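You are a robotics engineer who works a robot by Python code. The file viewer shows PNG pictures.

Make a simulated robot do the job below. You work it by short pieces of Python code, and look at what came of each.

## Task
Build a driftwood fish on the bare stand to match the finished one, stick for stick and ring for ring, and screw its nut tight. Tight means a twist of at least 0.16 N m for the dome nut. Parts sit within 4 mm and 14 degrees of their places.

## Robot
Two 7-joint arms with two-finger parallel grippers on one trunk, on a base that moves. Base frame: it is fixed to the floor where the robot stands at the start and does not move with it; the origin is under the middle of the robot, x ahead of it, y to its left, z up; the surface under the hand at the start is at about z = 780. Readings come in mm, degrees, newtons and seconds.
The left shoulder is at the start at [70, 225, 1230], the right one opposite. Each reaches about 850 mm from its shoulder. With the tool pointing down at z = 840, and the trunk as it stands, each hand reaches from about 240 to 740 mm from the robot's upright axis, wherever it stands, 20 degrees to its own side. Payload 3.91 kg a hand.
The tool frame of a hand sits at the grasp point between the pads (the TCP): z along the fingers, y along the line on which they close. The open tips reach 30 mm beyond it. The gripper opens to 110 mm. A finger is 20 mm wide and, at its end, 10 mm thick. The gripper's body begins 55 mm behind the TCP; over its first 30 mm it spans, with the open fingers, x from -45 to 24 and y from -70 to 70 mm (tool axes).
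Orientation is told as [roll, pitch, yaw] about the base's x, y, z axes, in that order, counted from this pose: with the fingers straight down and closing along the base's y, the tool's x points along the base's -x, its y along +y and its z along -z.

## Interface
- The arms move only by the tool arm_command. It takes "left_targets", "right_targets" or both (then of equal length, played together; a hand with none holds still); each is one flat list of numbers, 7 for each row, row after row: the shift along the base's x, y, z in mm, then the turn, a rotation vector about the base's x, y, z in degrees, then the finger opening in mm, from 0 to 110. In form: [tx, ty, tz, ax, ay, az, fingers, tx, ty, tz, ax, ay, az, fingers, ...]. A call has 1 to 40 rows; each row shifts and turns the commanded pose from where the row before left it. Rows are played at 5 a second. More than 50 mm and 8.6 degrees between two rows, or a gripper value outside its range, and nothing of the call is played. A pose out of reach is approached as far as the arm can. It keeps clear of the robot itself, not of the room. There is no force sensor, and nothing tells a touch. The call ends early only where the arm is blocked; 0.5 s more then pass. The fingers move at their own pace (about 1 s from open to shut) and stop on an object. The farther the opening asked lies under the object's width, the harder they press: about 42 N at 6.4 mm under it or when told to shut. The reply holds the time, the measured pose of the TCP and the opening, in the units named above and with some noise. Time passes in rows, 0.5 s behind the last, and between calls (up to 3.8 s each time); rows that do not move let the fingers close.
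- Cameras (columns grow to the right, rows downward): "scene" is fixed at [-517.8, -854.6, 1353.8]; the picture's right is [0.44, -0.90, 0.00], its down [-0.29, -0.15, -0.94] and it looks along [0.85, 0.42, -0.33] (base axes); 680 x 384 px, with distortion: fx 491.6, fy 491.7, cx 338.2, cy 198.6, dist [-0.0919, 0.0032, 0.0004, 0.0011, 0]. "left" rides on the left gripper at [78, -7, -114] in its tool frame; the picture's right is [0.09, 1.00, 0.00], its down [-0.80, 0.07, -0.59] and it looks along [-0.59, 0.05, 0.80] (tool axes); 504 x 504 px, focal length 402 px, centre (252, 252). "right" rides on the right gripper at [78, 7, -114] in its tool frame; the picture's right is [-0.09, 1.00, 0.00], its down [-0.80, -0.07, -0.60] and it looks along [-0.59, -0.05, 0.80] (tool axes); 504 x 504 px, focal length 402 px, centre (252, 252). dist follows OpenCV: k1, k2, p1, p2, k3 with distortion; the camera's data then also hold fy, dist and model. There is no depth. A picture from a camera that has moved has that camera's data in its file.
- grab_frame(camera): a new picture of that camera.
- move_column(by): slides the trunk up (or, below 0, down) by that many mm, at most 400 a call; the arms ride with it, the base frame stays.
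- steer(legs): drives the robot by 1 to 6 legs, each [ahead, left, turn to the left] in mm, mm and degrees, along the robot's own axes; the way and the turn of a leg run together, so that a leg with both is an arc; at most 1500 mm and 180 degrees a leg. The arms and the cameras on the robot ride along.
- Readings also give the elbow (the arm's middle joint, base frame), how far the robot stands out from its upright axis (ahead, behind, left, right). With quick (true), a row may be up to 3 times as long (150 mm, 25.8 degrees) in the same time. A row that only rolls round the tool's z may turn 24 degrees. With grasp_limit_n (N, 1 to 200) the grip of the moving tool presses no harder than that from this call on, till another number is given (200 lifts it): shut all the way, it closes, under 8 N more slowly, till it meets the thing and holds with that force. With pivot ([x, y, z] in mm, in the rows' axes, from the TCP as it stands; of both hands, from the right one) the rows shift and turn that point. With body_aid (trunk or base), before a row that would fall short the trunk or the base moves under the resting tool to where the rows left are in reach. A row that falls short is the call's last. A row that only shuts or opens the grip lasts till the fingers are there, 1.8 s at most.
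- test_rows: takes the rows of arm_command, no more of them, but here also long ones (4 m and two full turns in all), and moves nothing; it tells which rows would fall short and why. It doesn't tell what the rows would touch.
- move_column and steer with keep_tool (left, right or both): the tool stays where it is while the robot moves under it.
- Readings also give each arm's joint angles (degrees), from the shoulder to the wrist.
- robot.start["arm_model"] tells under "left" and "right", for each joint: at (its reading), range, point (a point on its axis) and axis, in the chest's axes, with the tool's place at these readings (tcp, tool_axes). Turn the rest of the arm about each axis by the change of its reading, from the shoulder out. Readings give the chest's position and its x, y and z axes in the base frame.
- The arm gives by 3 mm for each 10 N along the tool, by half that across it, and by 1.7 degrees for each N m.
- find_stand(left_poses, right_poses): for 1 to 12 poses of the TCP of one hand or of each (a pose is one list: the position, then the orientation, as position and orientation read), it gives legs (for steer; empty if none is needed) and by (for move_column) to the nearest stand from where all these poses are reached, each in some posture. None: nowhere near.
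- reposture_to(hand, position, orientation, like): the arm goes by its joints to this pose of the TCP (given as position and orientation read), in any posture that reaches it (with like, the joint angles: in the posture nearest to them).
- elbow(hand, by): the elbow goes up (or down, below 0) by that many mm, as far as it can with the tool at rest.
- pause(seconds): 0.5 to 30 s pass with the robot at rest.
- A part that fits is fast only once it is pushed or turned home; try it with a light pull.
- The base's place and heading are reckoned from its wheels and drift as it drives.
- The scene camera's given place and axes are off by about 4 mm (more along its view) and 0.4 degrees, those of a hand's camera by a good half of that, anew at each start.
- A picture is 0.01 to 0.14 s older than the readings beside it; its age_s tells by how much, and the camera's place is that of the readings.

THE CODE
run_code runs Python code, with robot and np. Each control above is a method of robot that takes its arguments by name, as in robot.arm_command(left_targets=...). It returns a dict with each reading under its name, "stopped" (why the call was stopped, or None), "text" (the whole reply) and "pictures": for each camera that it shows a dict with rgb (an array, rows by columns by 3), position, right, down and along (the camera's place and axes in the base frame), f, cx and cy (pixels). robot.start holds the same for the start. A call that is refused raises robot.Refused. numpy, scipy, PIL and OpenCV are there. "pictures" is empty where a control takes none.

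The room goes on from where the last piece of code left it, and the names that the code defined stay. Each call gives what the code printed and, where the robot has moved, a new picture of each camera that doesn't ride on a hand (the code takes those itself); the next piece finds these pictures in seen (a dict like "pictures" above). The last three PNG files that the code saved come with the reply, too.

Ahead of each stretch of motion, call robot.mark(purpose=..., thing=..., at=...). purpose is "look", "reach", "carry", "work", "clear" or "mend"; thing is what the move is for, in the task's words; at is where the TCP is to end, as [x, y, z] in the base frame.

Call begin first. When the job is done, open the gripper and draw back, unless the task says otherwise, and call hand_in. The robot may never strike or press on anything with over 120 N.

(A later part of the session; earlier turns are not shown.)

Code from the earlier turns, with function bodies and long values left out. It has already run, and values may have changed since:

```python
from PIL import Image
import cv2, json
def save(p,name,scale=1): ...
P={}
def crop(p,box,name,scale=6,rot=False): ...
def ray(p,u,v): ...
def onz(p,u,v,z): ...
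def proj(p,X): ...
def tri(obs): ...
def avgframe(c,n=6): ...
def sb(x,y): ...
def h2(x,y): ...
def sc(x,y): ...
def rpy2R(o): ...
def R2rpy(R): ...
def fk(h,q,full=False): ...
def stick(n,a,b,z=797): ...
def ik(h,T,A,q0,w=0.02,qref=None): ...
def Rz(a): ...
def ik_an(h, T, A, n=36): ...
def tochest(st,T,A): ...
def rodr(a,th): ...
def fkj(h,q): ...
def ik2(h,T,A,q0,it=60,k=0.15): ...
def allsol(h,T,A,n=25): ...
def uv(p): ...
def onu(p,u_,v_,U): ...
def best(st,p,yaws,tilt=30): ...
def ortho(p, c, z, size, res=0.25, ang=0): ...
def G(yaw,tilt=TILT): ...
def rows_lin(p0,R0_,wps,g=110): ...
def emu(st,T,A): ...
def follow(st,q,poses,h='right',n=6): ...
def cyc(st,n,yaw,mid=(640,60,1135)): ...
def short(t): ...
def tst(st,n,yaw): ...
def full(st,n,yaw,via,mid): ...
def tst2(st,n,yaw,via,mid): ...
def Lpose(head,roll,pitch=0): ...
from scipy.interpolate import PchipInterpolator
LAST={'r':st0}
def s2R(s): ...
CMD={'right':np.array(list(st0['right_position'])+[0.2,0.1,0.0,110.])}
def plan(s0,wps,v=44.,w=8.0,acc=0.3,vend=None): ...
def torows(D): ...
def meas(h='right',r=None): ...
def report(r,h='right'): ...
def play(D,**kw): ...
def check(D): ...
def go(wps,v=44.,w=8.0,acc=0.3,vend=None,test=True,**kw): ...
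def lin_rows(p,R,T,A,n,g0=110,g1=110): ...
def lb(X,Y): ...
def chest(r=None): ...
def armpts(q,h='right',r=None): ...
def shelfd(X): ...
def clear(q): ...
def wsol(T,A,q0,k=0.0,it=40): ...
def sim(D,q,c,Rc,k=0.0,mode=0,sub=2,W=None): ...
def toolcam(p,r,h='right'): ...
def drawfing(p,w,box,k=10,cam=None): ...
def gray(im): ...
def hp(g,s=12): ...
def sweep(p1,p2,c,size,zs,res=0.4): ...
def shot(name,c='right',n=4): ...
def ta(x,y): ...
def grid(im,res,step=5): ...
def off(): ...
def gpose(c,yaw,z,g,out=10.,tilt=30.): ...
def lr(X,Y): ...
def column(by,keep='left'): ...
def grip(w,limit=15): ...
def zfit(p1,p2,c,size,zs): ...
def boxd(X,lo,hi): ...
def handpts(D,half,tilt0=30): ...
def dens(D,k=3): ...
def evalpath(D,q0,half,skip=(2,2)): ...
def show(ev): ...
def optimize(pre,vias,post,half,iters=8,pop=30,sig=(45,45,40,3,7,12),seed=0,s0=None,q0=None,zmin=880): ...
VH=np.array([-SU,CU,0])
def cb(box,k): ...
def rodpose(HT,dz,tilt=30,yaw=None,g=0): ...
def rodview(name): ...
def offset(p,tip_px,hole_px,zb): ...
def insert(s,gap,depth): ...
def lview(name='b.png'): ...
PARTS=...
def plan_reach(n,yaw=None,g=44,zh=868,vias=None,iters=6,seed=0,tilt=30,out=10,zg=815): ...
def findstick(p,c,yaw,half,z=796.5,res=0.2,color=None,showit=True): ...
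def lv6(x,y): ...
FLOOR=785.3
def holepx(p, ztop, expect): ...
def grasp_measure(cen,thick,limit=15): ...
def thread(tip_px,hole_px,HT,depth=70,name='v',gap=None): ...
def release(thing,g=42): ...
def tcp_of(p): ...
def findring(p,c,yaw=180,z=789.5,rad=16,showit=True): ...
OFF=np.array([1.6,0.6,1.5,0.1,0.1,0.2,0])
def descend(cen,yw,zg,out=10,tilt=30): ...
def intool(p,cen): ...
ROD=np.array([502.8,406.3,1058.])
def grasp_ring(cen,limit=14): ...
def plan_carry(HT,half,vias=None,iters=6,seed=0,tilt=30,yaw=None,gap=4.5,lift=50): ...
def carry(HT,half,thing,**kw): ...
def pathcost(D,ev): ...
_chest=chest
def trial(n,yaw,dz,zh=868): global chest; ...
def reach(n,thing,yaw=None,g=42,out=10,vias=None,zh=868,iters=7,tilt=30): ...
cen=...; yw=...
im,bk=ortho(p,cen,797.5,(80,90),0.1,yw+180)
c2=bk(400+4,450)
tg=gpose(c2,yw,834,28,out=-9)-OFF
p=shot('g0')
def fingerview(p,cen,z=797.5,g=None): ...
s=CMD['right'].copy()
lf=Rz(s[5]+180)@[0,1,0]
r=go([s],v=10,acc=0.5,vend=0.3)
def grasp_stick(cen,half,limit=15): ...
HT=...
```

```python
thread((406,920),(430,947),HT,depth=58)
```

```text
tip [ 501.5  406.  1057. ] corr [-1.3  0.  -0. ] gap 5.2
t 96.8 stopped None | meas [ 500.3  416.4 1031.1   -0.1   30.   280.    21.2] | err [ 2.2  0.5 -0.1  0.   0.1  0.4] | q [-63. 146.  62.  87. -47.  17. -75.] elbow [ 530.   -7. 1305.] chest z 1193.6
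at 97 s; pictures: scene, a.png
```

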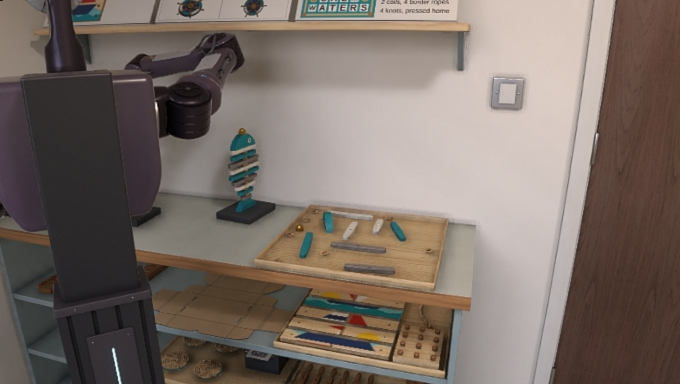

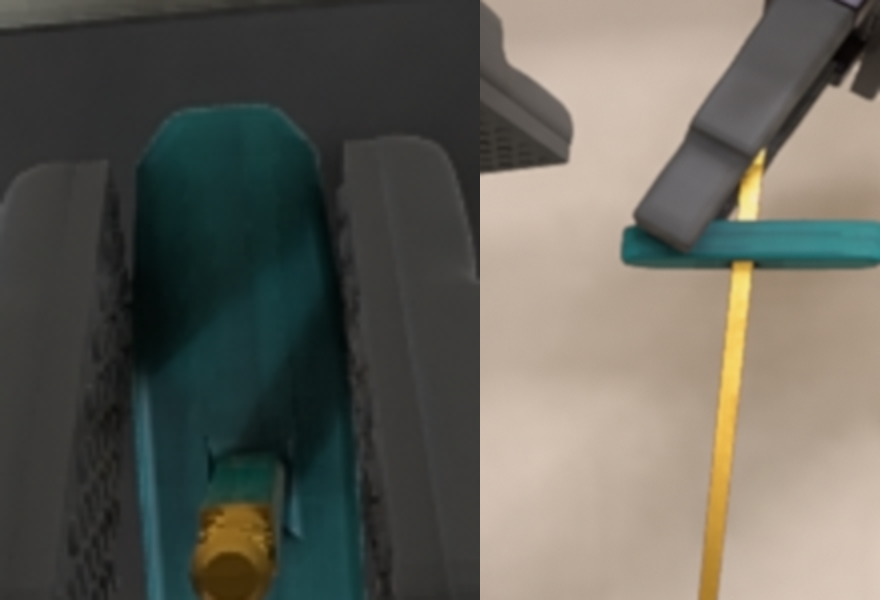

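```python
q=release('short teal stick')
PARTS['ring4']=(tuple(findring(P['h'],PARTS['ring4'][0],showit=False)),None,13)
print(onz(P['h'],90+(487-350)*0.6,5*0.6,789.5))
PARTS['ring3']=((439,-213),None,13)
def trial(n,yaw,dz,zh=868,tilt=30):
    global chest
    chest=lambda r=None:(_chest()[0]+[0,0,dz],_chest()[1])
    try:
        c,y,h=PARTS[n];s=CMD['right'].copy();q0=sim(np.array([s,s,s]),LAST['r']['right_joint angles'],*chest())[0][-1]
        pre=[s+np.r_[-40*VH+[0,0,6],0,0,0,0]];hov=gpose(c,yaw,zh,42,8,tilt)
        b=optimize(pre,[[525,75,1040,0,15,(250+yaw)/2,42],[0.5*(600+c[0]),0.5*(c[1]-70),915,0,15,yaw,42]],[hov],0,iters=5,pop=24,q0=q0,zmin=885)
        D=b[2];Q,E=sim(np.vstack([D,plan(D[-1],[D[-1]-[0,0,zh-817,0,0,0,0]],v=14)[1:]]),q0,*chest(),0.1,1)
        print(n,yaw,dz,tilt,round(b[0],1),b[1][:,:3].round().tolist(),Q[-1].round(),E.max().round(1),E[-1].round(1))
    finally: chest=_chest
for dz,tilt in [(0,30),(0,20),(50,30),(90,30),(50,20)]: trial('ring3',208,dz,850,tilt)
```

```text
t 97.7 stopped None | meas [ 500.   413.8 1031.7   -0.1   29.9  280.    42.2] | err [ 1.9 -2.1  0.5  0.   0.   0.4] | q [-63. 146.  62.  87. -47.  17. -75.] elbow [ 530.   -7. 1305.] chest z 1193.6
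ring [ 536.1 -297.7] 0.077
[ 436.57619404 -214.55670877  789.5       ]
ring3 208 0 30 42.9 [[530.0, 66.0, 1094.0], [564.0, -113.0, 920.0]] [  29.  116. -143.  138.   53.  -17. -104.] 1.9 0.0
ring3 208 0 20 46.1 [[521.0, 40.0, 1082.0], [556.0, -106.0, 959.0]] [ -18.  116. -100.  140.   50.  -22.  -86.] 8.6 0.0
ring3 208 50 30 40.2 [[517.0, 176.0, 1145.0], [560.0, -97.0, 969.0]] [  14.   98. -132.  128.   65.  -25.  -99.] 0.0 0.0
ring3 208 90 30 45.0 [[479.0, -63.0, 916.0], [470.0, -144.0, 921.0]] [-24.  89. -93. 121.  65. -29. -95.] 9.4 0.0
ring3 208 50 20 38.9 [[518.0, 186.0, 1130.0], [549.0, -78.0, 1002.0]] [  33.  114. -135.  133.   32.  -23.  -92.] 0.5 0.0
at 98 s; pictures: scene, b.png
```

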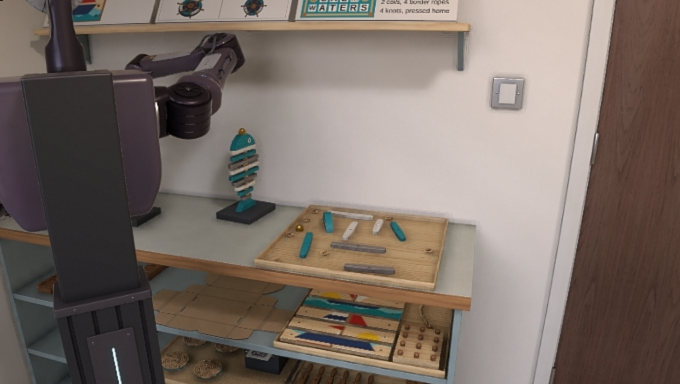

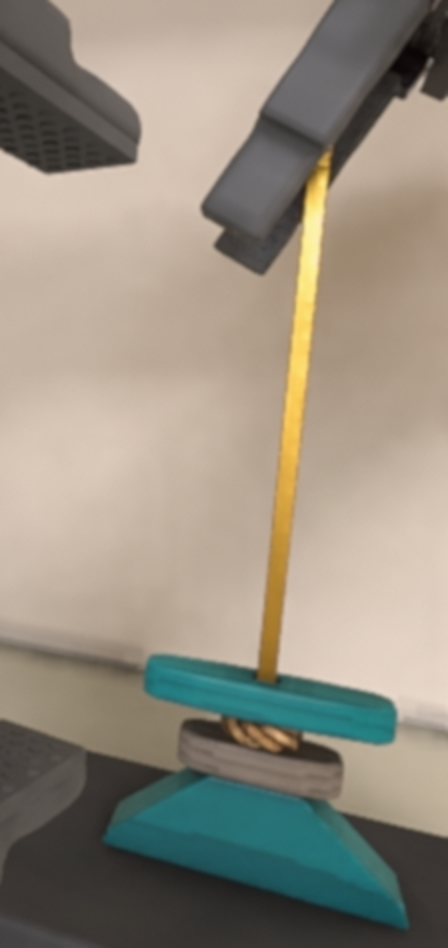

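```python
PARTS['ring3']=((437,-214),None,13)
def plan_reach(n,yaw=None,g=42,zh=868,vias=None,iters=6,seed=0,tilt=30,out=10,zg=816,back=28,rev=False):
    c,y,h=PARTS[n];yaw=yaw or y;s=CMD['right'].copy()
    pre=[s+np.r_[-back*VH+[0,0,6],0,0,0,0]];pre[0][6]=g
    hov=gpose(c,yaw,zh,g,out,tilt)
    b=optimize(pre,vias,[hov],0,iters=iters,seed=seed,zmin=max(zh+15,885))
    D=b[2];Dt=np.vstack([D,plan(D[-1],[D[-1]-[0,0,zh-zg,0,0,0,0]],v=14)[1:]])
    Q,E=sim(Dt,LAST['r']['right_joint angles'],*chest(),0.1,1)
    c_=check(Dt);print(n,yaw,round(b[0],1),b[1][:,:6].round().tolist(),{k:v for k,v in show(b[3]).items() if k in('n','ik','model','wall','shelf','rod','dq')},'grasp q',Q[-1].round(),c_)
    if rev and c_=='ok':
        c_=check(np.vstack([Dt,Dt[::-1][1:]]));print('and back:',c_)
    return D,c_=='ok'
def reach(n,thing,yaw=None,g=42,out=10,vias=None,zh=868,iters=7,tilt=30,**kw):
    c,y,h=PARTS[n];yaw=yaw or y
    vias=vias or [[530,60,1090,0,15,(255+yaw)/2+8,g],[0.5*(665+c[0]),0.5*(c[1]-110),950,0,18,yaw+5,g]]
    for seed in range(3):
        Dn,ok=plan_reach(n,yaw,g=g,out=out,vias=vias,iters=iters,seed=seed,zh=zh,tilt=tilt,**kw)
        ev=evalpath(Dn,LAST['r']['right_joint angles'],0);ok=ok and ev['model']>30 and ev['shelf']>18 and ev['left']>20 and ev['wall']>0 and ev['rod']>10
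        if ok: break
    if not ok: print('no path');return None
    Dn[:,6]=g
    robot.mark(purpose='reach',thing=thing,at=[float(x) for x in Dn[-1,:2]]+[817.])
    play(Dn);return shot('h')
p=reach('ring3','rope ring',208,out=7,zh=850,vias=[[530,66,1070,0,14,245,42],[555,-113,915,0,15,215,42]],back=46,rev=True)
if p: cen=findring(p,PARTS['ring3'][0],208)
```

```text
ring3 208 41.0 [[513.0, 70.0, 1113.0, 1.0, 5.0, 241.0], [598.0, -115.0, 945.0, 4.0, 20.0, 232.0]] {'n': 23, 'ik': 0.0, 'model': 90.0, 'wall': 183.0, 'shelf': 45.0, 'rod': 40.0, 'dq': 21.0} grasp q [  31.  117. -145.  138.   52.  -16. -105.] ok
and back: ok
t 103.5 stopped None | meas [ 431.2 -215.6  850.6    0.3   30.1  208.2   42.2] | err [0.4 1.7 0.6 0.3 0.1 0.2] | q [  32.  132. -144.  143.   42.  -11. -108.] elbow [ 392. -340. 1349.] chest z 1196.2
ring [ 436.2 -210.9] 0.051
at 103 s; pictures: scene, a.png
```

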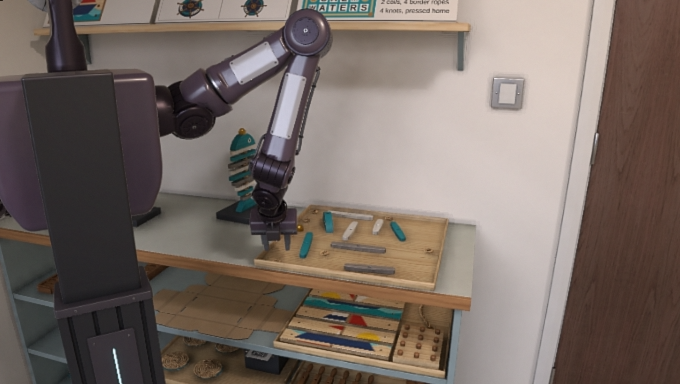

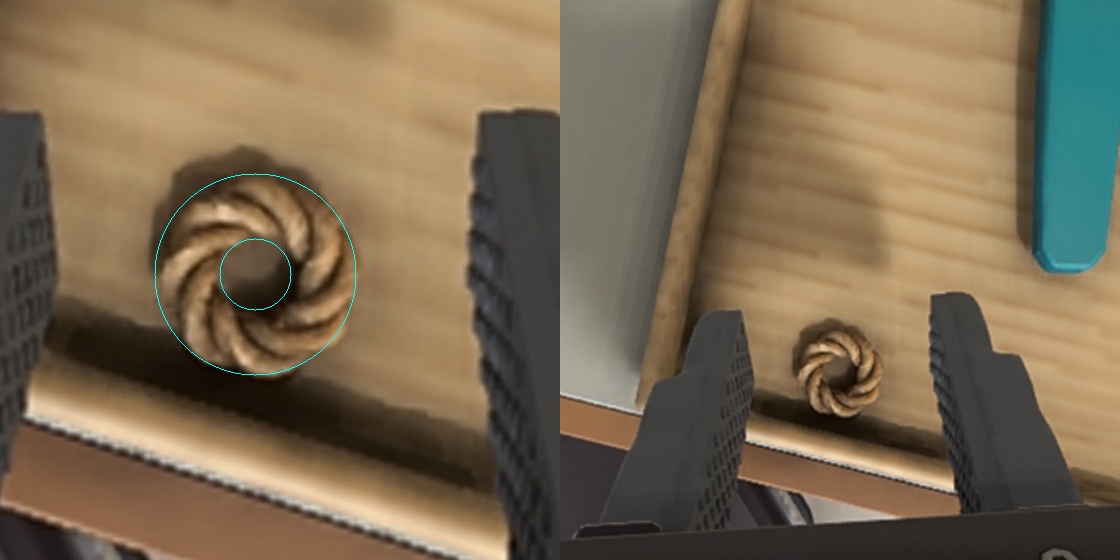

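```python
im,bk=ortho(p,PARTS['ring3'][0],789.5,(70,70),0.125,28);cen=bk(258,279);print(cen)
def descend(cen,yw,zg,out=10,tilt=30,g=None):
    tg=gpose(cen,yw,zg,g or CMD['right'][6],out,tilt)-OFF
    w=tg.copy();w[2]+=0.45*(CMD['right'][2]-tg[2])
    D=plan(CMD['right'],[w,tg],v=20,acc=0.5,vend=0.25);D[1:,6]=tg[6]
    c=check(D)
    if c!='ok': print('NOT PLAYED',c);return None
    return play(D)
r=descend(cen,200,817.3,out=7,g=34)
if r: p=shot('g');cen2=findring(p,cen,200,rad=8);intool(p,cen2)
```

```text
[ 435.7934794  -211.59773637]
t 105.0 stopped None | meas [ 430.8 -214.6  817.5    0.1   29.9  200.3   39.2] | err [ 3.2 -0.   1.7  0.2  0.   0.5] | q [  30.  114. -146.  139.   57.  -23. -101.] elbow [ 454. -328. 1278.] chest z 1194.7
ring [ 435.2 -211.5] 0.058
outboard 5.7 lateral -0.4 z 817.4/817.5
at 105 s; pictures: scene, a.png
```

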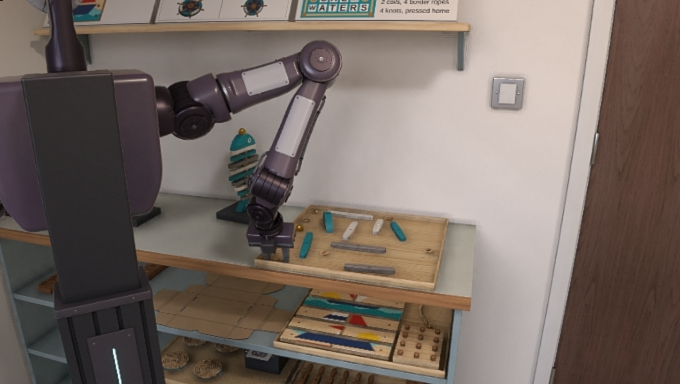

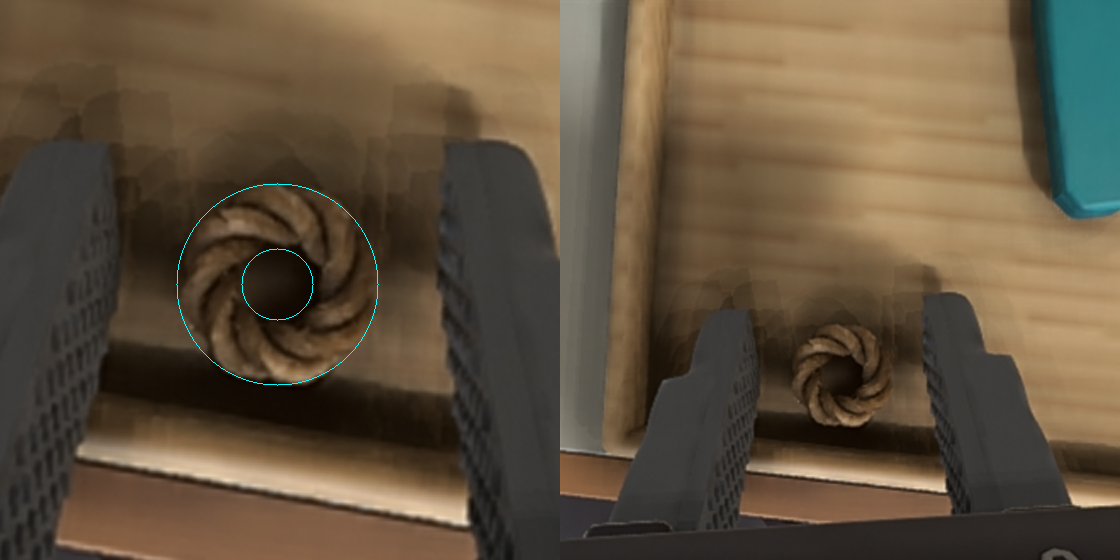

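```python
HT,w=grasp_ring(cen2)
```

```text
t 106.2 stopped None | meas [ 430.5 -214.9  817.5    0.    30.1  200.2   24.9] | err [ 2.9 -0.3  1.7  0.1  0.2  0.4] | q [  31.  113. -147.  139.   58.  -23. -102.] elbow [ 457. -331. 1280.] chest z 1194.7
ring [ 435.8 -212.2] 0.048
width 24.9 HT [-10.8  -0.3  30.9]
at 106 s; pictures: scene, a.png
```

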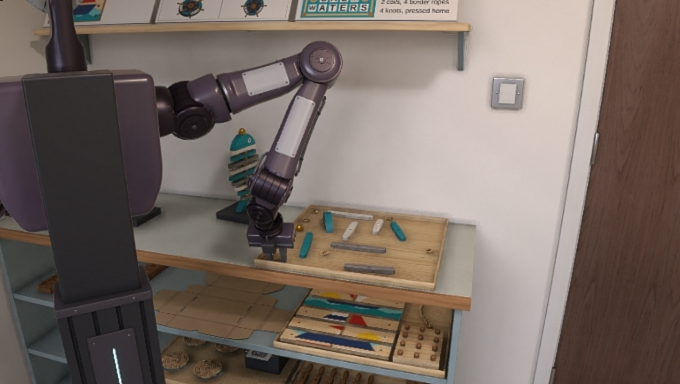

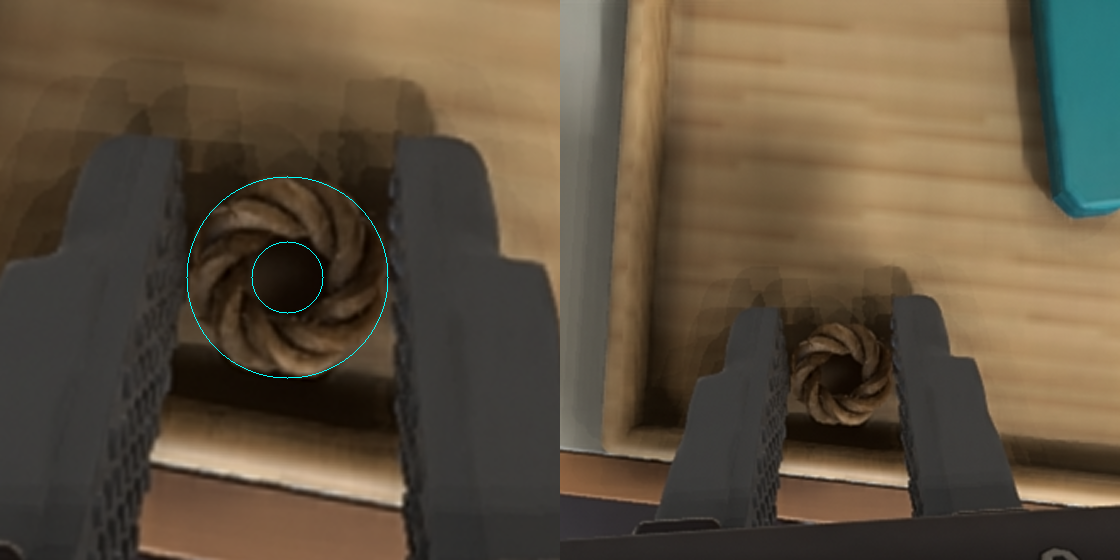

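```python
carry(HT,13,'rope ring',lift=28,vias=[[580,-115,925,0,18,225,0],[515,90,1080,0,10,248,0]],iters=8)
```

```text
41.9 [[606.0, -181.0, 893.0, -7.0, 19.0, 233.0, 0.0], [516.0, 52.0, 985.0, -1.0, 12.0, 234.0, 0.0]] {'n': 27, 'ik': 1.0, 'model': 62.0, 'left': 101.0, 'wall': 183.0, 'shelf': 29.0, 'rod': 25.0, 'mar': 0.0, 'mar5': 23.0, 'dq': 19.0, 'low': 774.0, 'qend': [-53.0, 147.0, 56.0, 87.0, -47.0, 25.0, -71.0]} ok
last rows [[-1.1, -15.6, 13.9], [-0.1, -1.8, 12.1], [0.0, 0.0, 4.4], [0.0, 0.0, 0.0]]
t 113.0 stopped None | meas [ 504.8  400.  1093.3    0.    30.1  279.7   24.8] | err [2.3 0.3 0.1 0.1 0.2 0.1] | q [-51. 146.  54.  89. -45.  25. -70.] elbow [ 515.  -28. 1349.] chest z 1195.0
picture pose err [3.8 1.5 0.2]
at 113 s; pictures: scene, a.png
```

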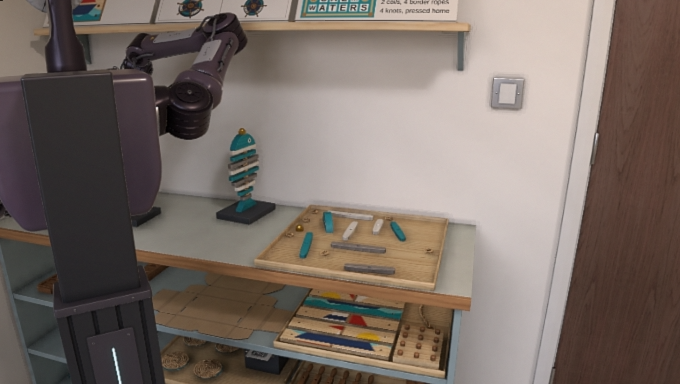

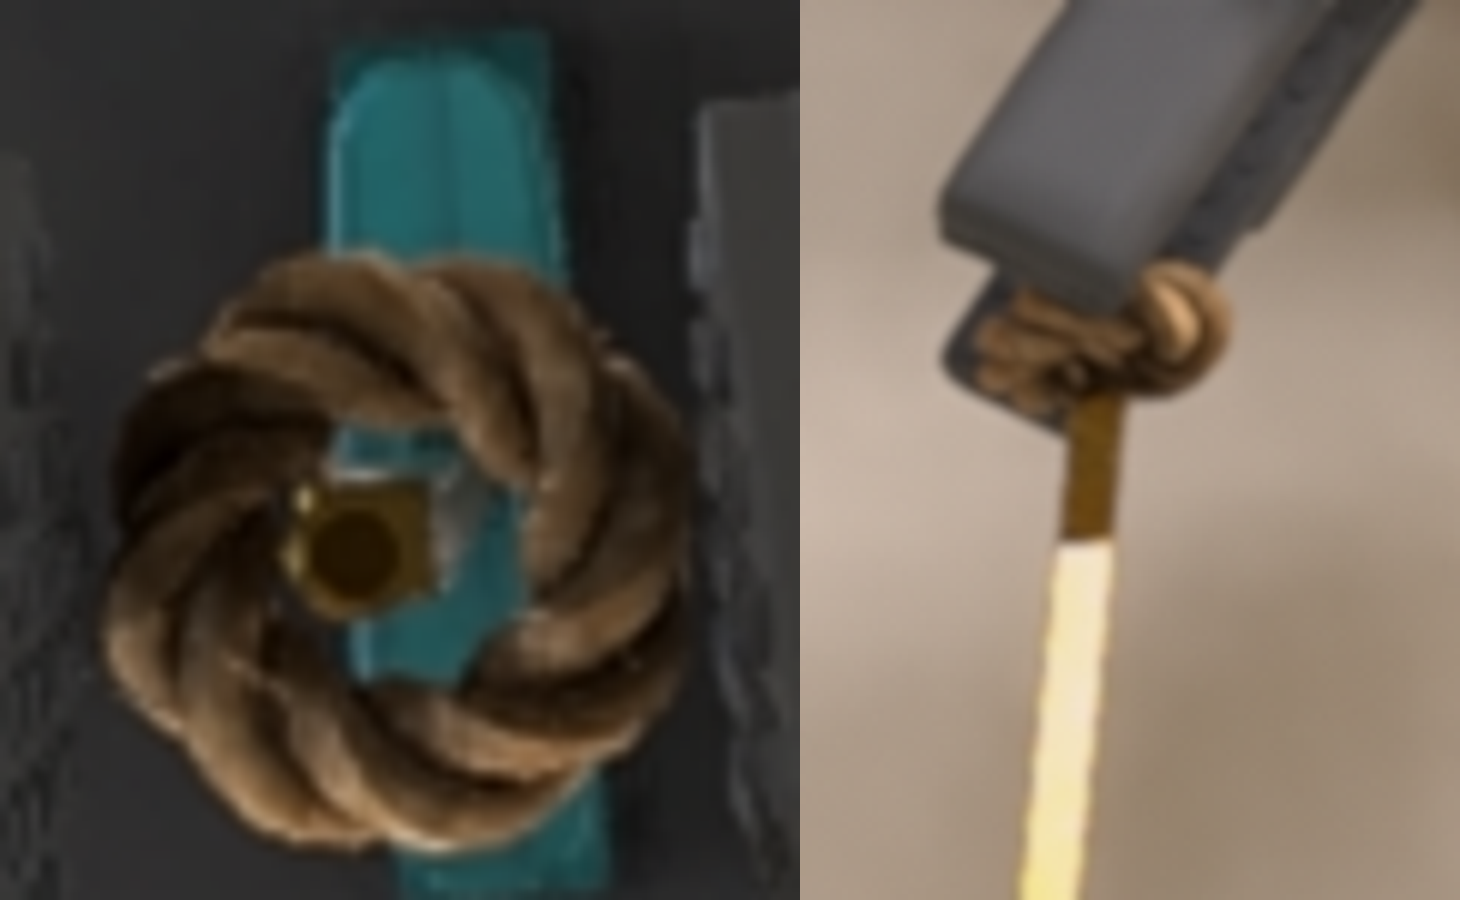

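```python
def place(tip_px,hole_px,HT,thing,depth=65):
    thread(tip_px,hole_px,HT,depth)
    a=np.array(Image.open('a.png'))
    robot.mark(purpose='clear',thing=thing,at=[float(x) for x in CMD['right'][:3]])
    grip(42,15);q=shot('lv','left')
    b=np.array(Image.fromarray(np.rot90(q['rgb'].astype(np.uint8),-1)[30:504,280:504]).resize((284,600),Image.BICUBIC))
    Image.fromarray(np.hstack([a,b])).save('a.png')
place((352,550),(398,552),HT,'rope ring')
ROD[:2]=[501.3,406.0]
```

```text
tip [ 502.8  407.2 1057. ] corr [-2.2 -0.3 -0. ] gap 3.1
t 115.6 stopped None | meas [ 502.1  399.3 1026.     0.    30.1  279.7   24.8] | err [ 1.8 -0.1  0.9  0.1  0.2  0.1] | q [-57. 145.  52.  92. -40.  18. -70.] elbow [ 528.  -20. 1321.] chest z 1193.4
t 116.3 stopped None | meas [ 502.3  399.1 1026.2   -0.1   30.1  279.7   42. ] | err [ 2.  -0.3  1.1  0.   0.2  0.1] | q [-57. 145.  52.  92. -40.  18. -70.] elbow [ 528.  -20. 1321.] chest z 1193.4
at 116 s; pictures: scene, a.png
```

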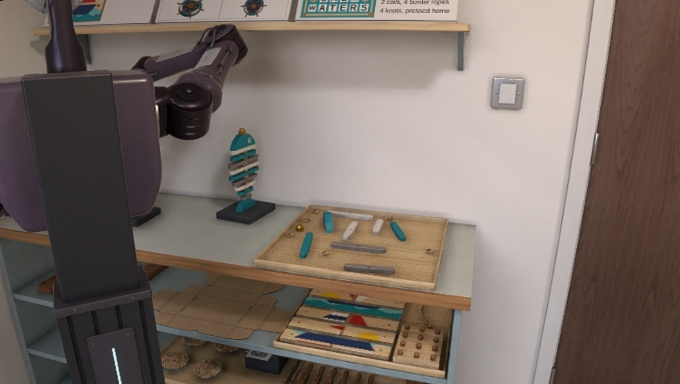

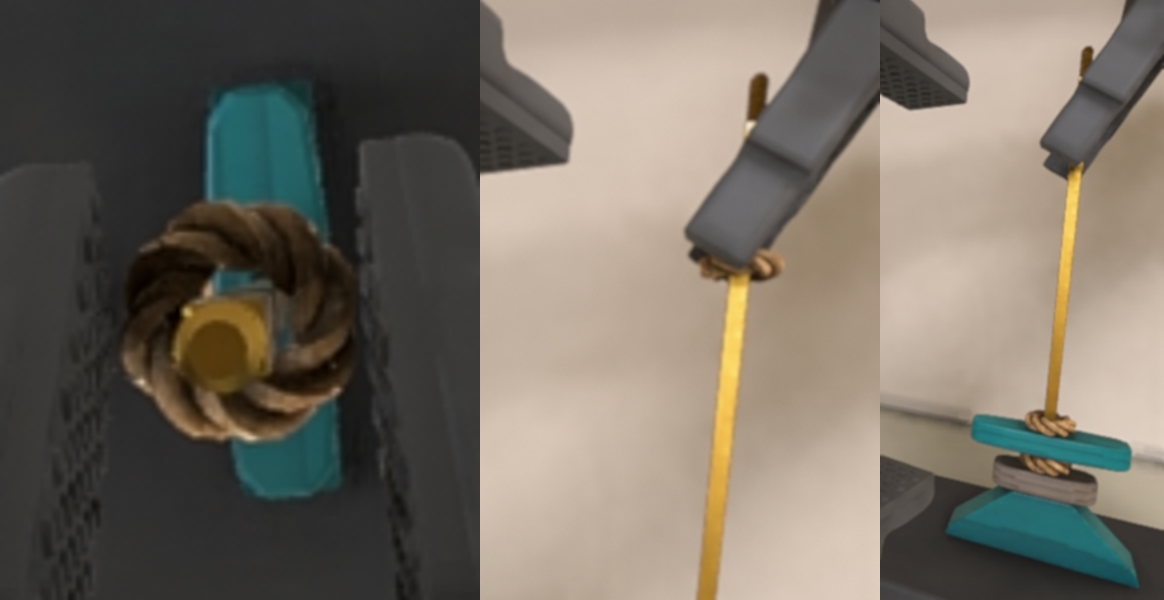

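```python
p=reach('white_S','short white stick',vias=[[530,120,1100,0,15,235,42],[690,-180,975,0,20,200,42]])
if p: cen,yw=findstick(p,PARTS['white_S'][0],PARTS['white_S'][1],51,z=797.5)
```

```text
white_S 191.5 33.1 [[559.0, 52.0, 1114.0, -2.0, 10.0, 232.0], [667.0, -159.0, 981.0, 2.0, 14.0, 200.0]] {'n': 24, 'ik': 0.0, 'model': 53.0, 'wall': 109.0, 'shelf': 35.0, 'rod': 34.0, 'dq': 18.0} grasp q [  49.  115. -115.   82.    0.   11.  -62.] ok
t 122.1 stopped None | meas [ 763.2 -361.2  867.8    0.    30.1  191.8   42. ] | err [ 2.  -1.2 -0.2  0.   0.1  0.3] | q [  51.  124. -106.   87.  -10.   13.  -67.] elbow [ 409. -361. 1288.] chest z 1194.5
hole [ 769.6 -359.6] yaw 192.1 mid-line off -0.5 width 23.0 60
at 122 s; pictures: scene, a.png
```

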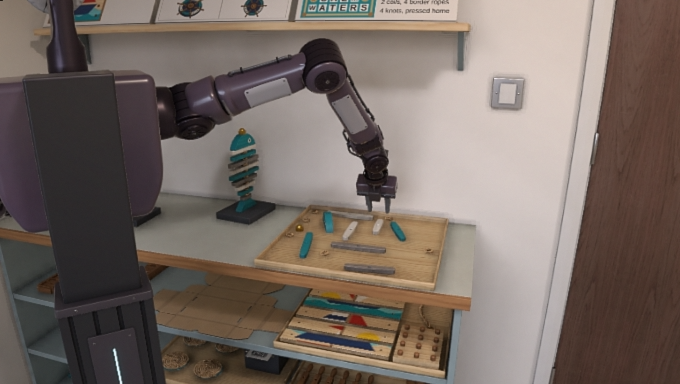

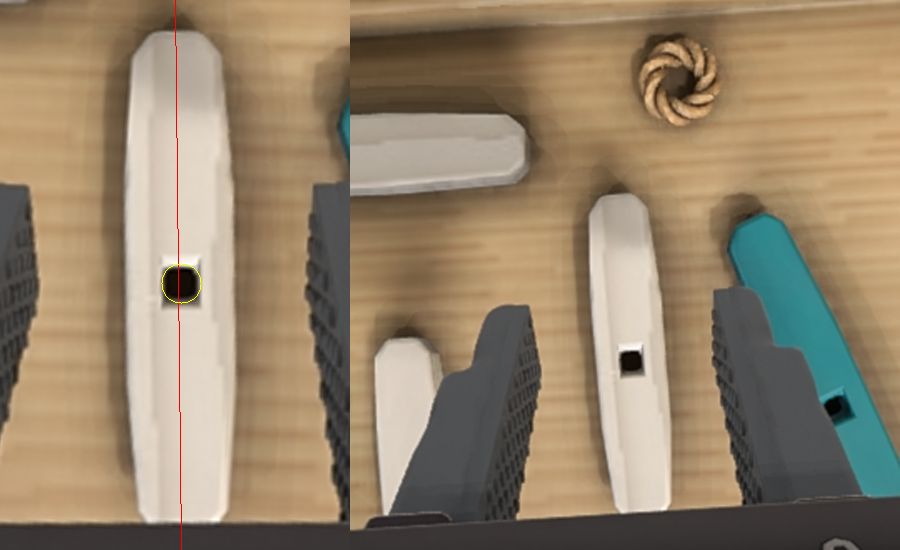

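```python
def holecheck(p,cen,z=797.5):
    res=0.2;im,bk=ortho(p,cen,z,(40,40),res,meas()[5]+180);g=np.log(gray(im)+6)
    a=cv2.blur(g,(25,25));sc_=a-np.minimum(np.minimum(np.roll(a,42,0),np.roll(a,-42,0)),np.minimum(np.roll(a,36,1),np.roll(a,-36,1)))
    yy,xx=np.mgrid[:200,:200];sc_[np.hypot(xx-100,yy-100)>40]=9;j,i=np.unravel_index(sc_.argmin(),sc_.shape)
    return bk(i,j),sc_[j,i]
def pick_stick(cen,yw,half,thing,g=36,zg=818.3,out=10,**kw):
    global HT
    r=descend(cen,yw,zg,out=out,g=g)
    if not r: return
    p=shot('g');c2,sc_=holecheck(p,cen);o,l=intool(p,c2);print('hole',c2.round(1),round(float(sc_),2))
    if sc_>-0.3 or abs(o-out)>4.5 or abs(l)>4 or abs(meas()[2]-zg)>2.8:
        save(p,'a.png',1.5);print('CHECK');return
    HT,w=grasp_stick(c2,half)
    if not 19<w<24: save(P['c'],'a.png',1.5);print('CHECK width');return
    return carry(HT,half,thing,**kw)
pick_stick(cen,yw,51,'short white stick')
```

```text
t 123.6 stopped None | meas [ 760.1 -361.1  817.8    0.    29.9  192.3   35.9] | err [1.9 1.2 1.  0.1 0.  0.4] | q [  56.  118. -116.   83.   -5.   12.  -67.] elbow [ 428. -358. 1254.] chest z 1194.1
outboard 10.0 lateral -0.5 z 818.2/817.8
hole [ 769.5 -358.9] -1.93
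t 125.2 stopped None | meas [ 760.  -361.4  817.3   -0.1   29.9  192.3   21.9] | err [1.8 0.9 0.5 0.  0.  0.4] | q [  56.  118. -116.   82.   -5.   12.  -67.] elbow [ 431. -357. 1256.] chest z 1194.1
width 21.9 HT [-7.2 -0.  33.2] contrast -1.95
30.3 [[680.0, -236.0, 949.0, 3.0, 14.0, 208.0, 0.0], [507.0, 127.0, 1080.0, 0.0, 20.0, 250.0, 0.0]] {'n': 27, 'ik': 0.0, 'model': 54.0, 'left': 100.0, 'wall': 80.0, 'shelf': 31.0, 'rod': 12.0, 'mar': 0.0, 'mar5': 30.0, 'dq': 13.0, 'low': 775.0, 'qend': [-51.0, 147.0, 53.0, 89.0, -44.0, 26.0, -69.0]} ok
last rows [[-1.2, -16.6, 14.0], [-0.2, -2.3, 12.3], [0.0, 0.0, 4.6], [0.0, 0.0, 0.0]]
t 131.6 stopped None | meas [ 504.6  394.5 1093.6    0.    30.   279.7   21.9] | err [ 3.1 -0.7  0.2  0.1  0.1  0.1] | q [-49. 146.  52.  91. -43.  26. -69.] elbow [ 510.  -35. 1357.] chest z 1194.6
picture pose err [3.7 0.5 1.8]
at 132 s; pictures: scene, a.png
```

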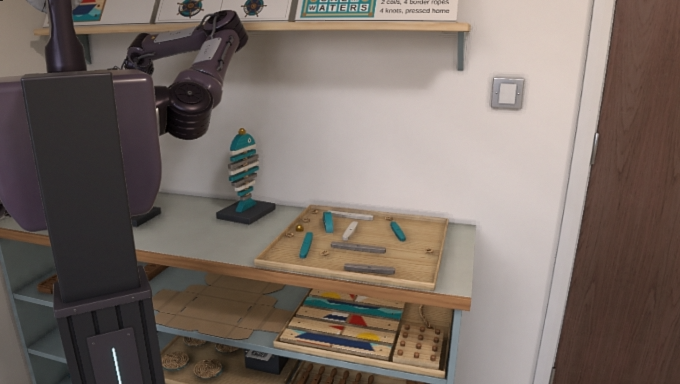

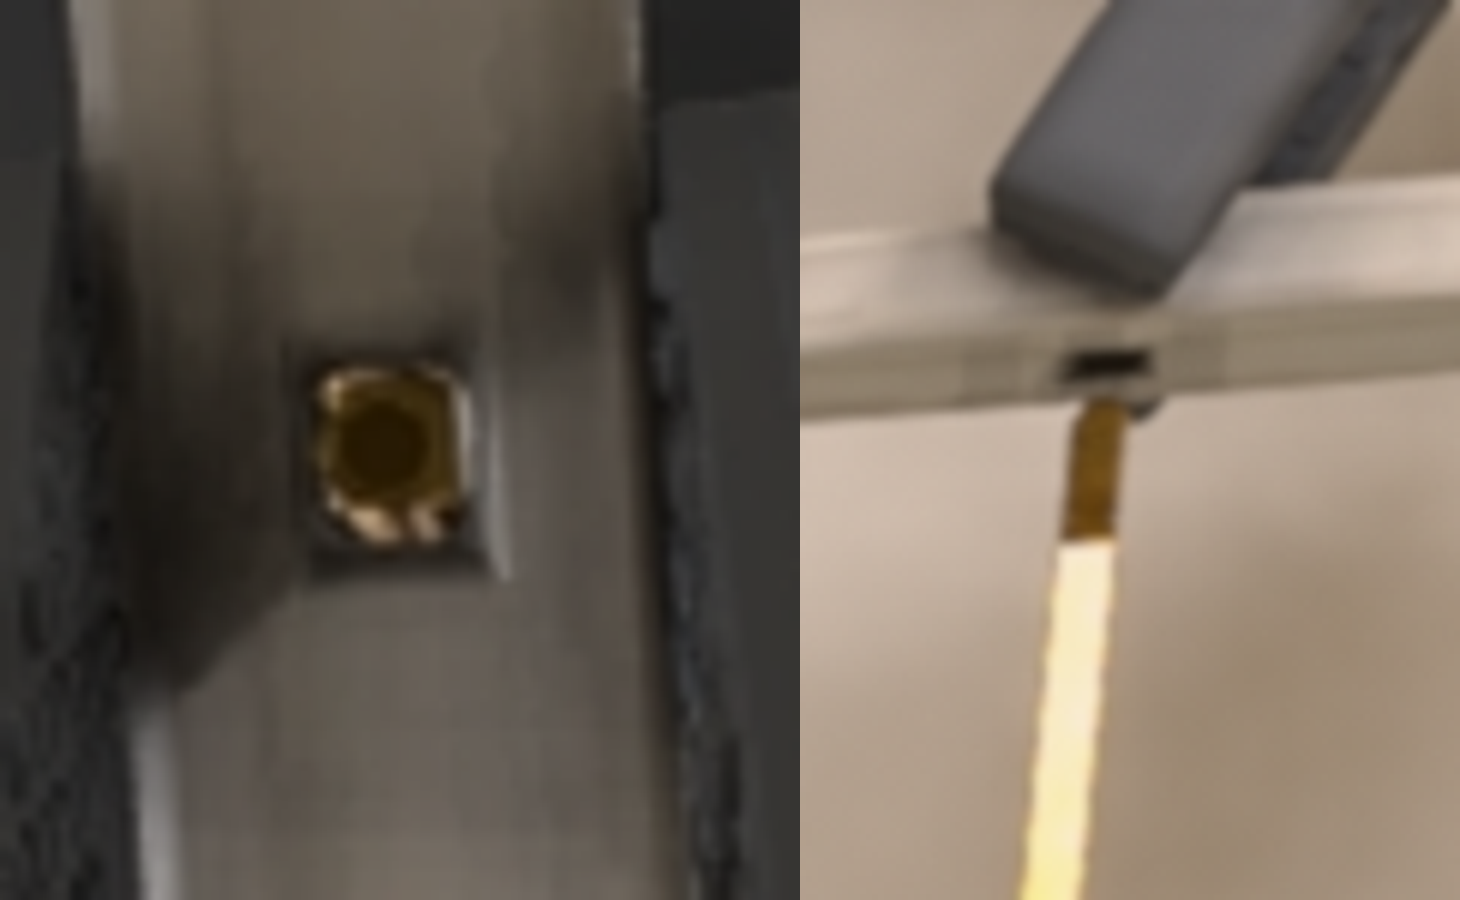

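```python
place((381,443),(388,452),HT,'short white stick')
```

```text
tip [ 502.4  406.4 1057. ] corr [-0.6  0.3 -0. ] gap 3.2
t 134.1 stopped None | meas [ 503.1  396.7 1026.7    0.    30.   279.7   21.9] | err [2.2 1.2 1.5 0.1 0.1 0.1] | q [-56. 146.  50.  92. -38.  19. -69.] elbow [ 524.  -19. 1331.] chest z 1194.3
t 135.0 stopped None | meas [ 502.1  397.3 1027.2    0.    29.9  279.7   41.6] | err [1.2 1.8 2.  0.1 0.  0.1] | q [-56. 146.  50.  92. -38.  19. -69.] elbow [ 524.  -19. 1331.] chest z 1194.3
at 135 s; pictures: scene, a.png
```

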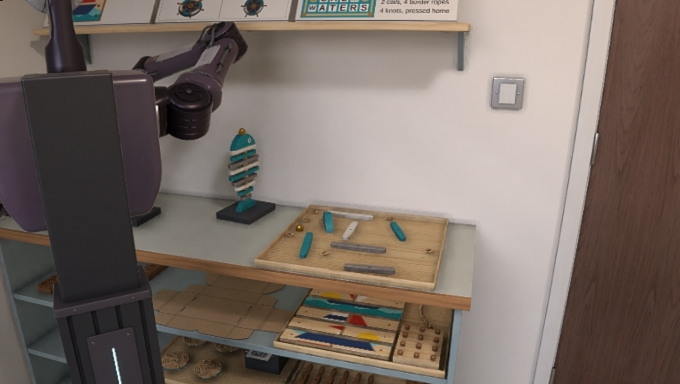

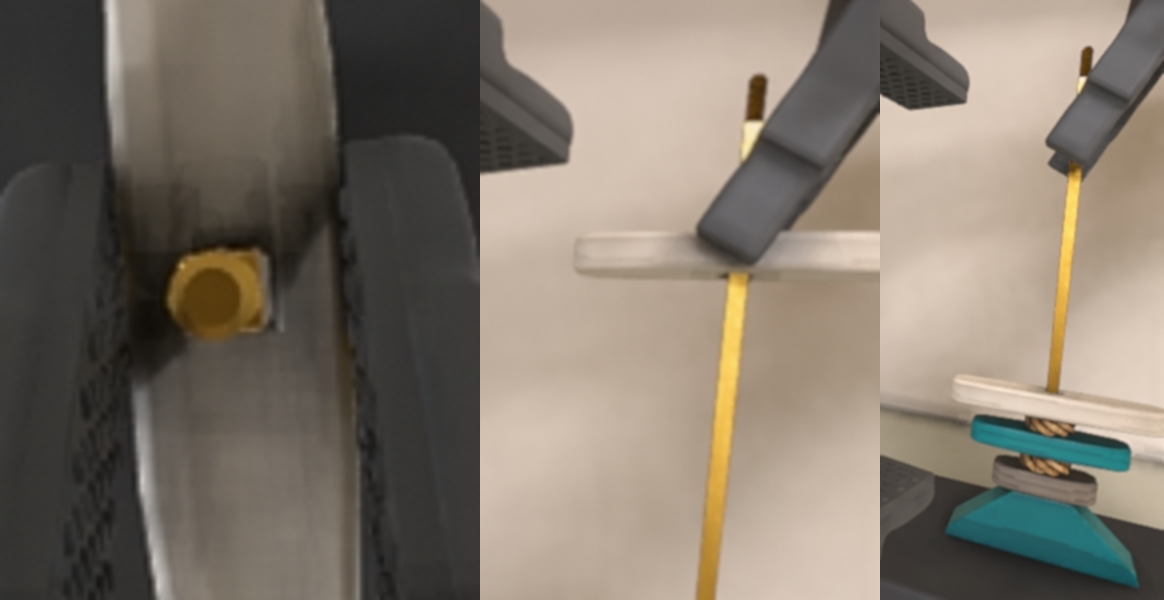

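```python
p=reach('ring4','rope ring',230,out=7.5,vias=[[520,50,1095,0,10,262,42],[570,-210,945,0,18,240,42]])
if p: cen=findring(p,PARTS['ring4'][0],230)
```

```text
ring4 230 33.5 [[500.0, 92.0, 1093.0, -2.0, 6.0, 261.0], [571.0, -212.0, 922.0, -3.0, 15.0, 235.0]] {'n': 21, 'ik': 0.0, 'model': 91.0, 'wall': 185.0, 'shelf': 46.0, 'rod': 39.0, 'dq': 26.0} grasp q [  38.  129. -133.  113.   27.   16. -105.] ok
t 140.5 stopped None | meas [ 534.  -303.2  867.1   -0.3   30.1  230.1   41.6] | err [ 2.7  0.2 -0.9 -0.3  0.1  0.1] | q [  44.  146. -125.  119.    8.   22. -111.] elbow [ 321. -358. 1360.] chest z 1194.5
ring [ 536.7 -297.5] 0.065
at 140 s; pictures: scene, a.png
```

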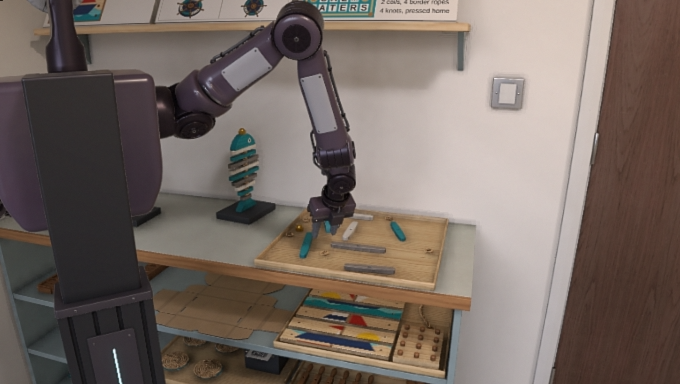

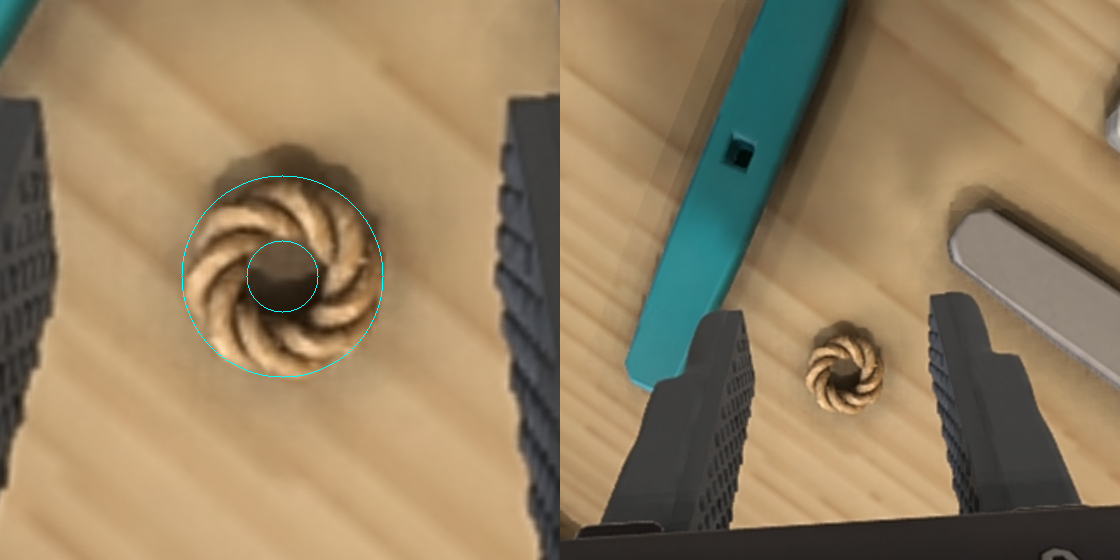

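```python
from scipy.interpolate import CubicSpline
def retime(D,lim=13.):
    Q,E=sim(D,LAST['r']['right_joint angles'],*chest(),0.1,1);c=np.maximum(1,np.abs(np.diff(Q,axis=0)).max(1)/lim)
    c=np.maximum(c,np.convolve(np.r_[c[0],c,c[-1]],[.3,.4,.3],'valid'))
    t=np.r_[0,np.cumsum(c)];n=min(40,int(np.ceil(t[-1]-0.2)))
    if n<=len(D)-1: return D
    k=PchipInterpolator(t,np.arange(len(D)))(np.linspace(0,t[-1],n+1));out=PchipInterpolator(np.arange(len(D)),D,axis=0)(k);out[-1]=D[-1];out[0]=D[0]
    return out
_play=play
def play(D,**kw):
    if len(D)>15 and not kw:
        D2=retime(D)
        if len(D2)!=len(D) and check(D2)=='ok': D=D2
    return _play(D,**kw)
def pick_ring(cen,yw,g=38,zg=816.8,out=7.8,**kw):
    global HT
    r=descend(cen,yw,zg,out=out,g=g)
    if not r: return
    p=shot('g');c2=findring(p,cen,yw,rad=8);o,l=intool(p,c2)
    if not 4.8<o<11 or abs(l)>3.5 or not 814<meas()[2]<818.6 or np.linalg.norm(c2-cen)>3.5: print('CHECK');return
    HT,w=grasp_ring(c2)
    if not 21.5<w<26.5: print('CHECK width');return
    return carry(HT,13,'rope ring',**kw)
pick_ring(cen,230,lift=40,vias=[[580,-180,935,0,16,235,0],[510,90,1070,0,10,255,0]])
```

```text
t 141.9 stopped None | meas [ 533.  -304.7  816.3   -0.3   30.1  230.1   37.5] | err [ 3.  -0.6  1.  -0.2  0.2  0.3] | q [  42.  132. -133.  113.   22.   17. -107.] elbow [ 385. -356. 1328.] chest z 1194.8
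ring [ 535.9 -298.9] 0.075
outboard 4.1 lateral -2.2 z 817.1/816.3
CHECK
at 142 s; pictures: scene, a.png
```

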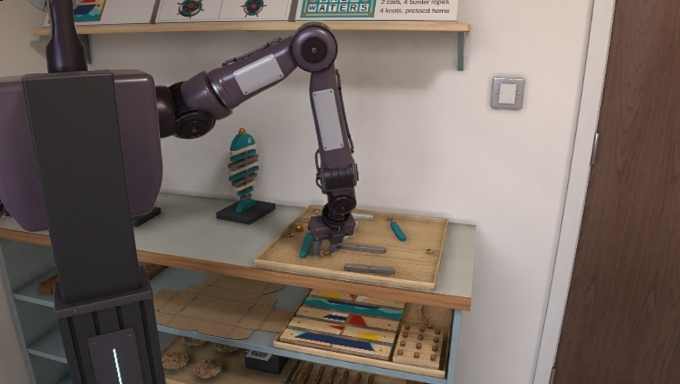

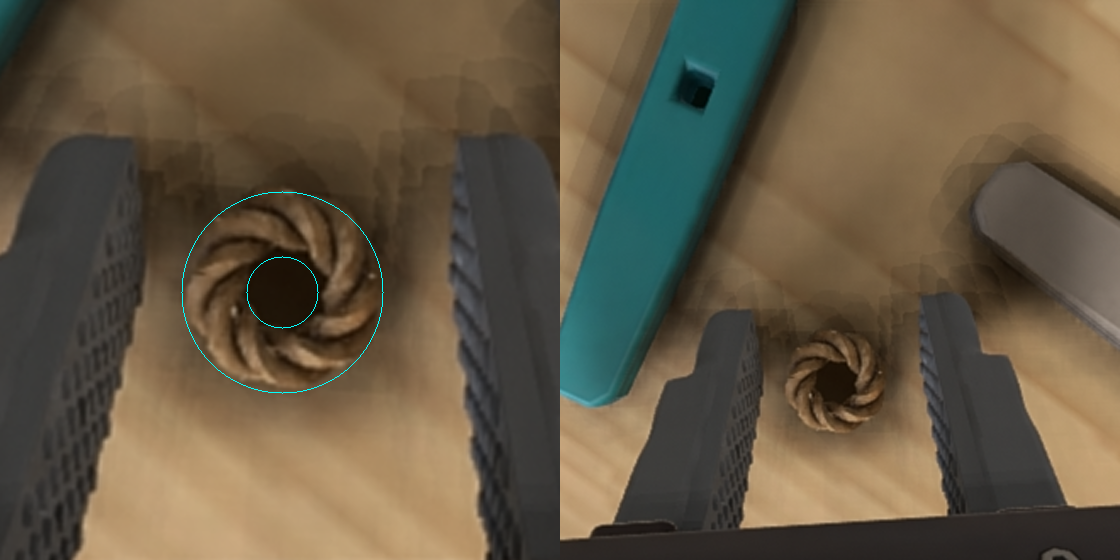

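```python
def nudge(o,l,out):
    s=CMD['right'].copy();s[:3]+=Rz(s[5])@np.array([-(o-out),l,0]);return _play(np.array([CMD['right'],s]))
nudge(4.3,-2.2,7.3)
HT,w=grasp_ring(np.array([535.9,-298.7]))
if 21.5<w<26.5: carry(HT,13,'rope ring',lift=40,vias=[[580,-180,935,0,16,235,0],[510,90,1070,0,10,255,0]])
```

```text
t 142.5 stopped None | meas [ 529.9 -303.7  816.5    0.    30.1  230.1   37.7] | err [3.5 1.3 1.2 0.1 0.2 0.3] | q [  42.  132. -133.  113.   23.   17. -107.] elbow [ 386. -356. 1326.] chest z 1194.8
t 144.1 stopped None | meas [ 529.4 -304.6  816.7    0.    29.9  230.    24.4] | err [3.  0.4 1.4 0.1 0.  0.2] | q [  42.  132. -133.  114.   23.   17. -107.] elbow [ 383. -355. 1326.] chest z 1194.8
ring [ 534.2 -297.4] 0.061
width 24.4 HT [-9.1 -0.6 31.6]
27.5 [[572.0, -91.0, 943.0, -1.0, 20.0, 237.0, 0.0], [510.0, 102.0, 1003.0, -3.0, 9.0, 247.0, 0.0]] {'n': 25, 'ik': 0.0, 'model': 49.0, 'left': 100.0, 'wall': 184.0, 'shelf': 31.0, 'rod': 26.0, 'mar': 0.0, 'mar5': 38.0, 'dq': 14.0, 'low': 773.0, 'qend': [-51.0, 147.0, 54.0, 88.0, -45.0, 26.0, -70.0]} ok
last rows [[-1.1, -15.4, 13.9], [-0.1, -1.7, 12.1], [0.0, 0.0, 4.3], [0.0, 0.0, 0.0]]
t 150.4 stopped None | meas [ 502.7  396.8 1094.3    0.    30.3  279.7   24.4] | err [ 1.1 -0.9  1.4  0.1  0.4  0.1] | q [-50. 146.  54.  90. -44.  25. -70.] elbow [ 514.  -33. 1352.] chest z 1196.5
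picture pose err [3.  1.  1.6]
at 150 s; pictures: scene, a.png
```

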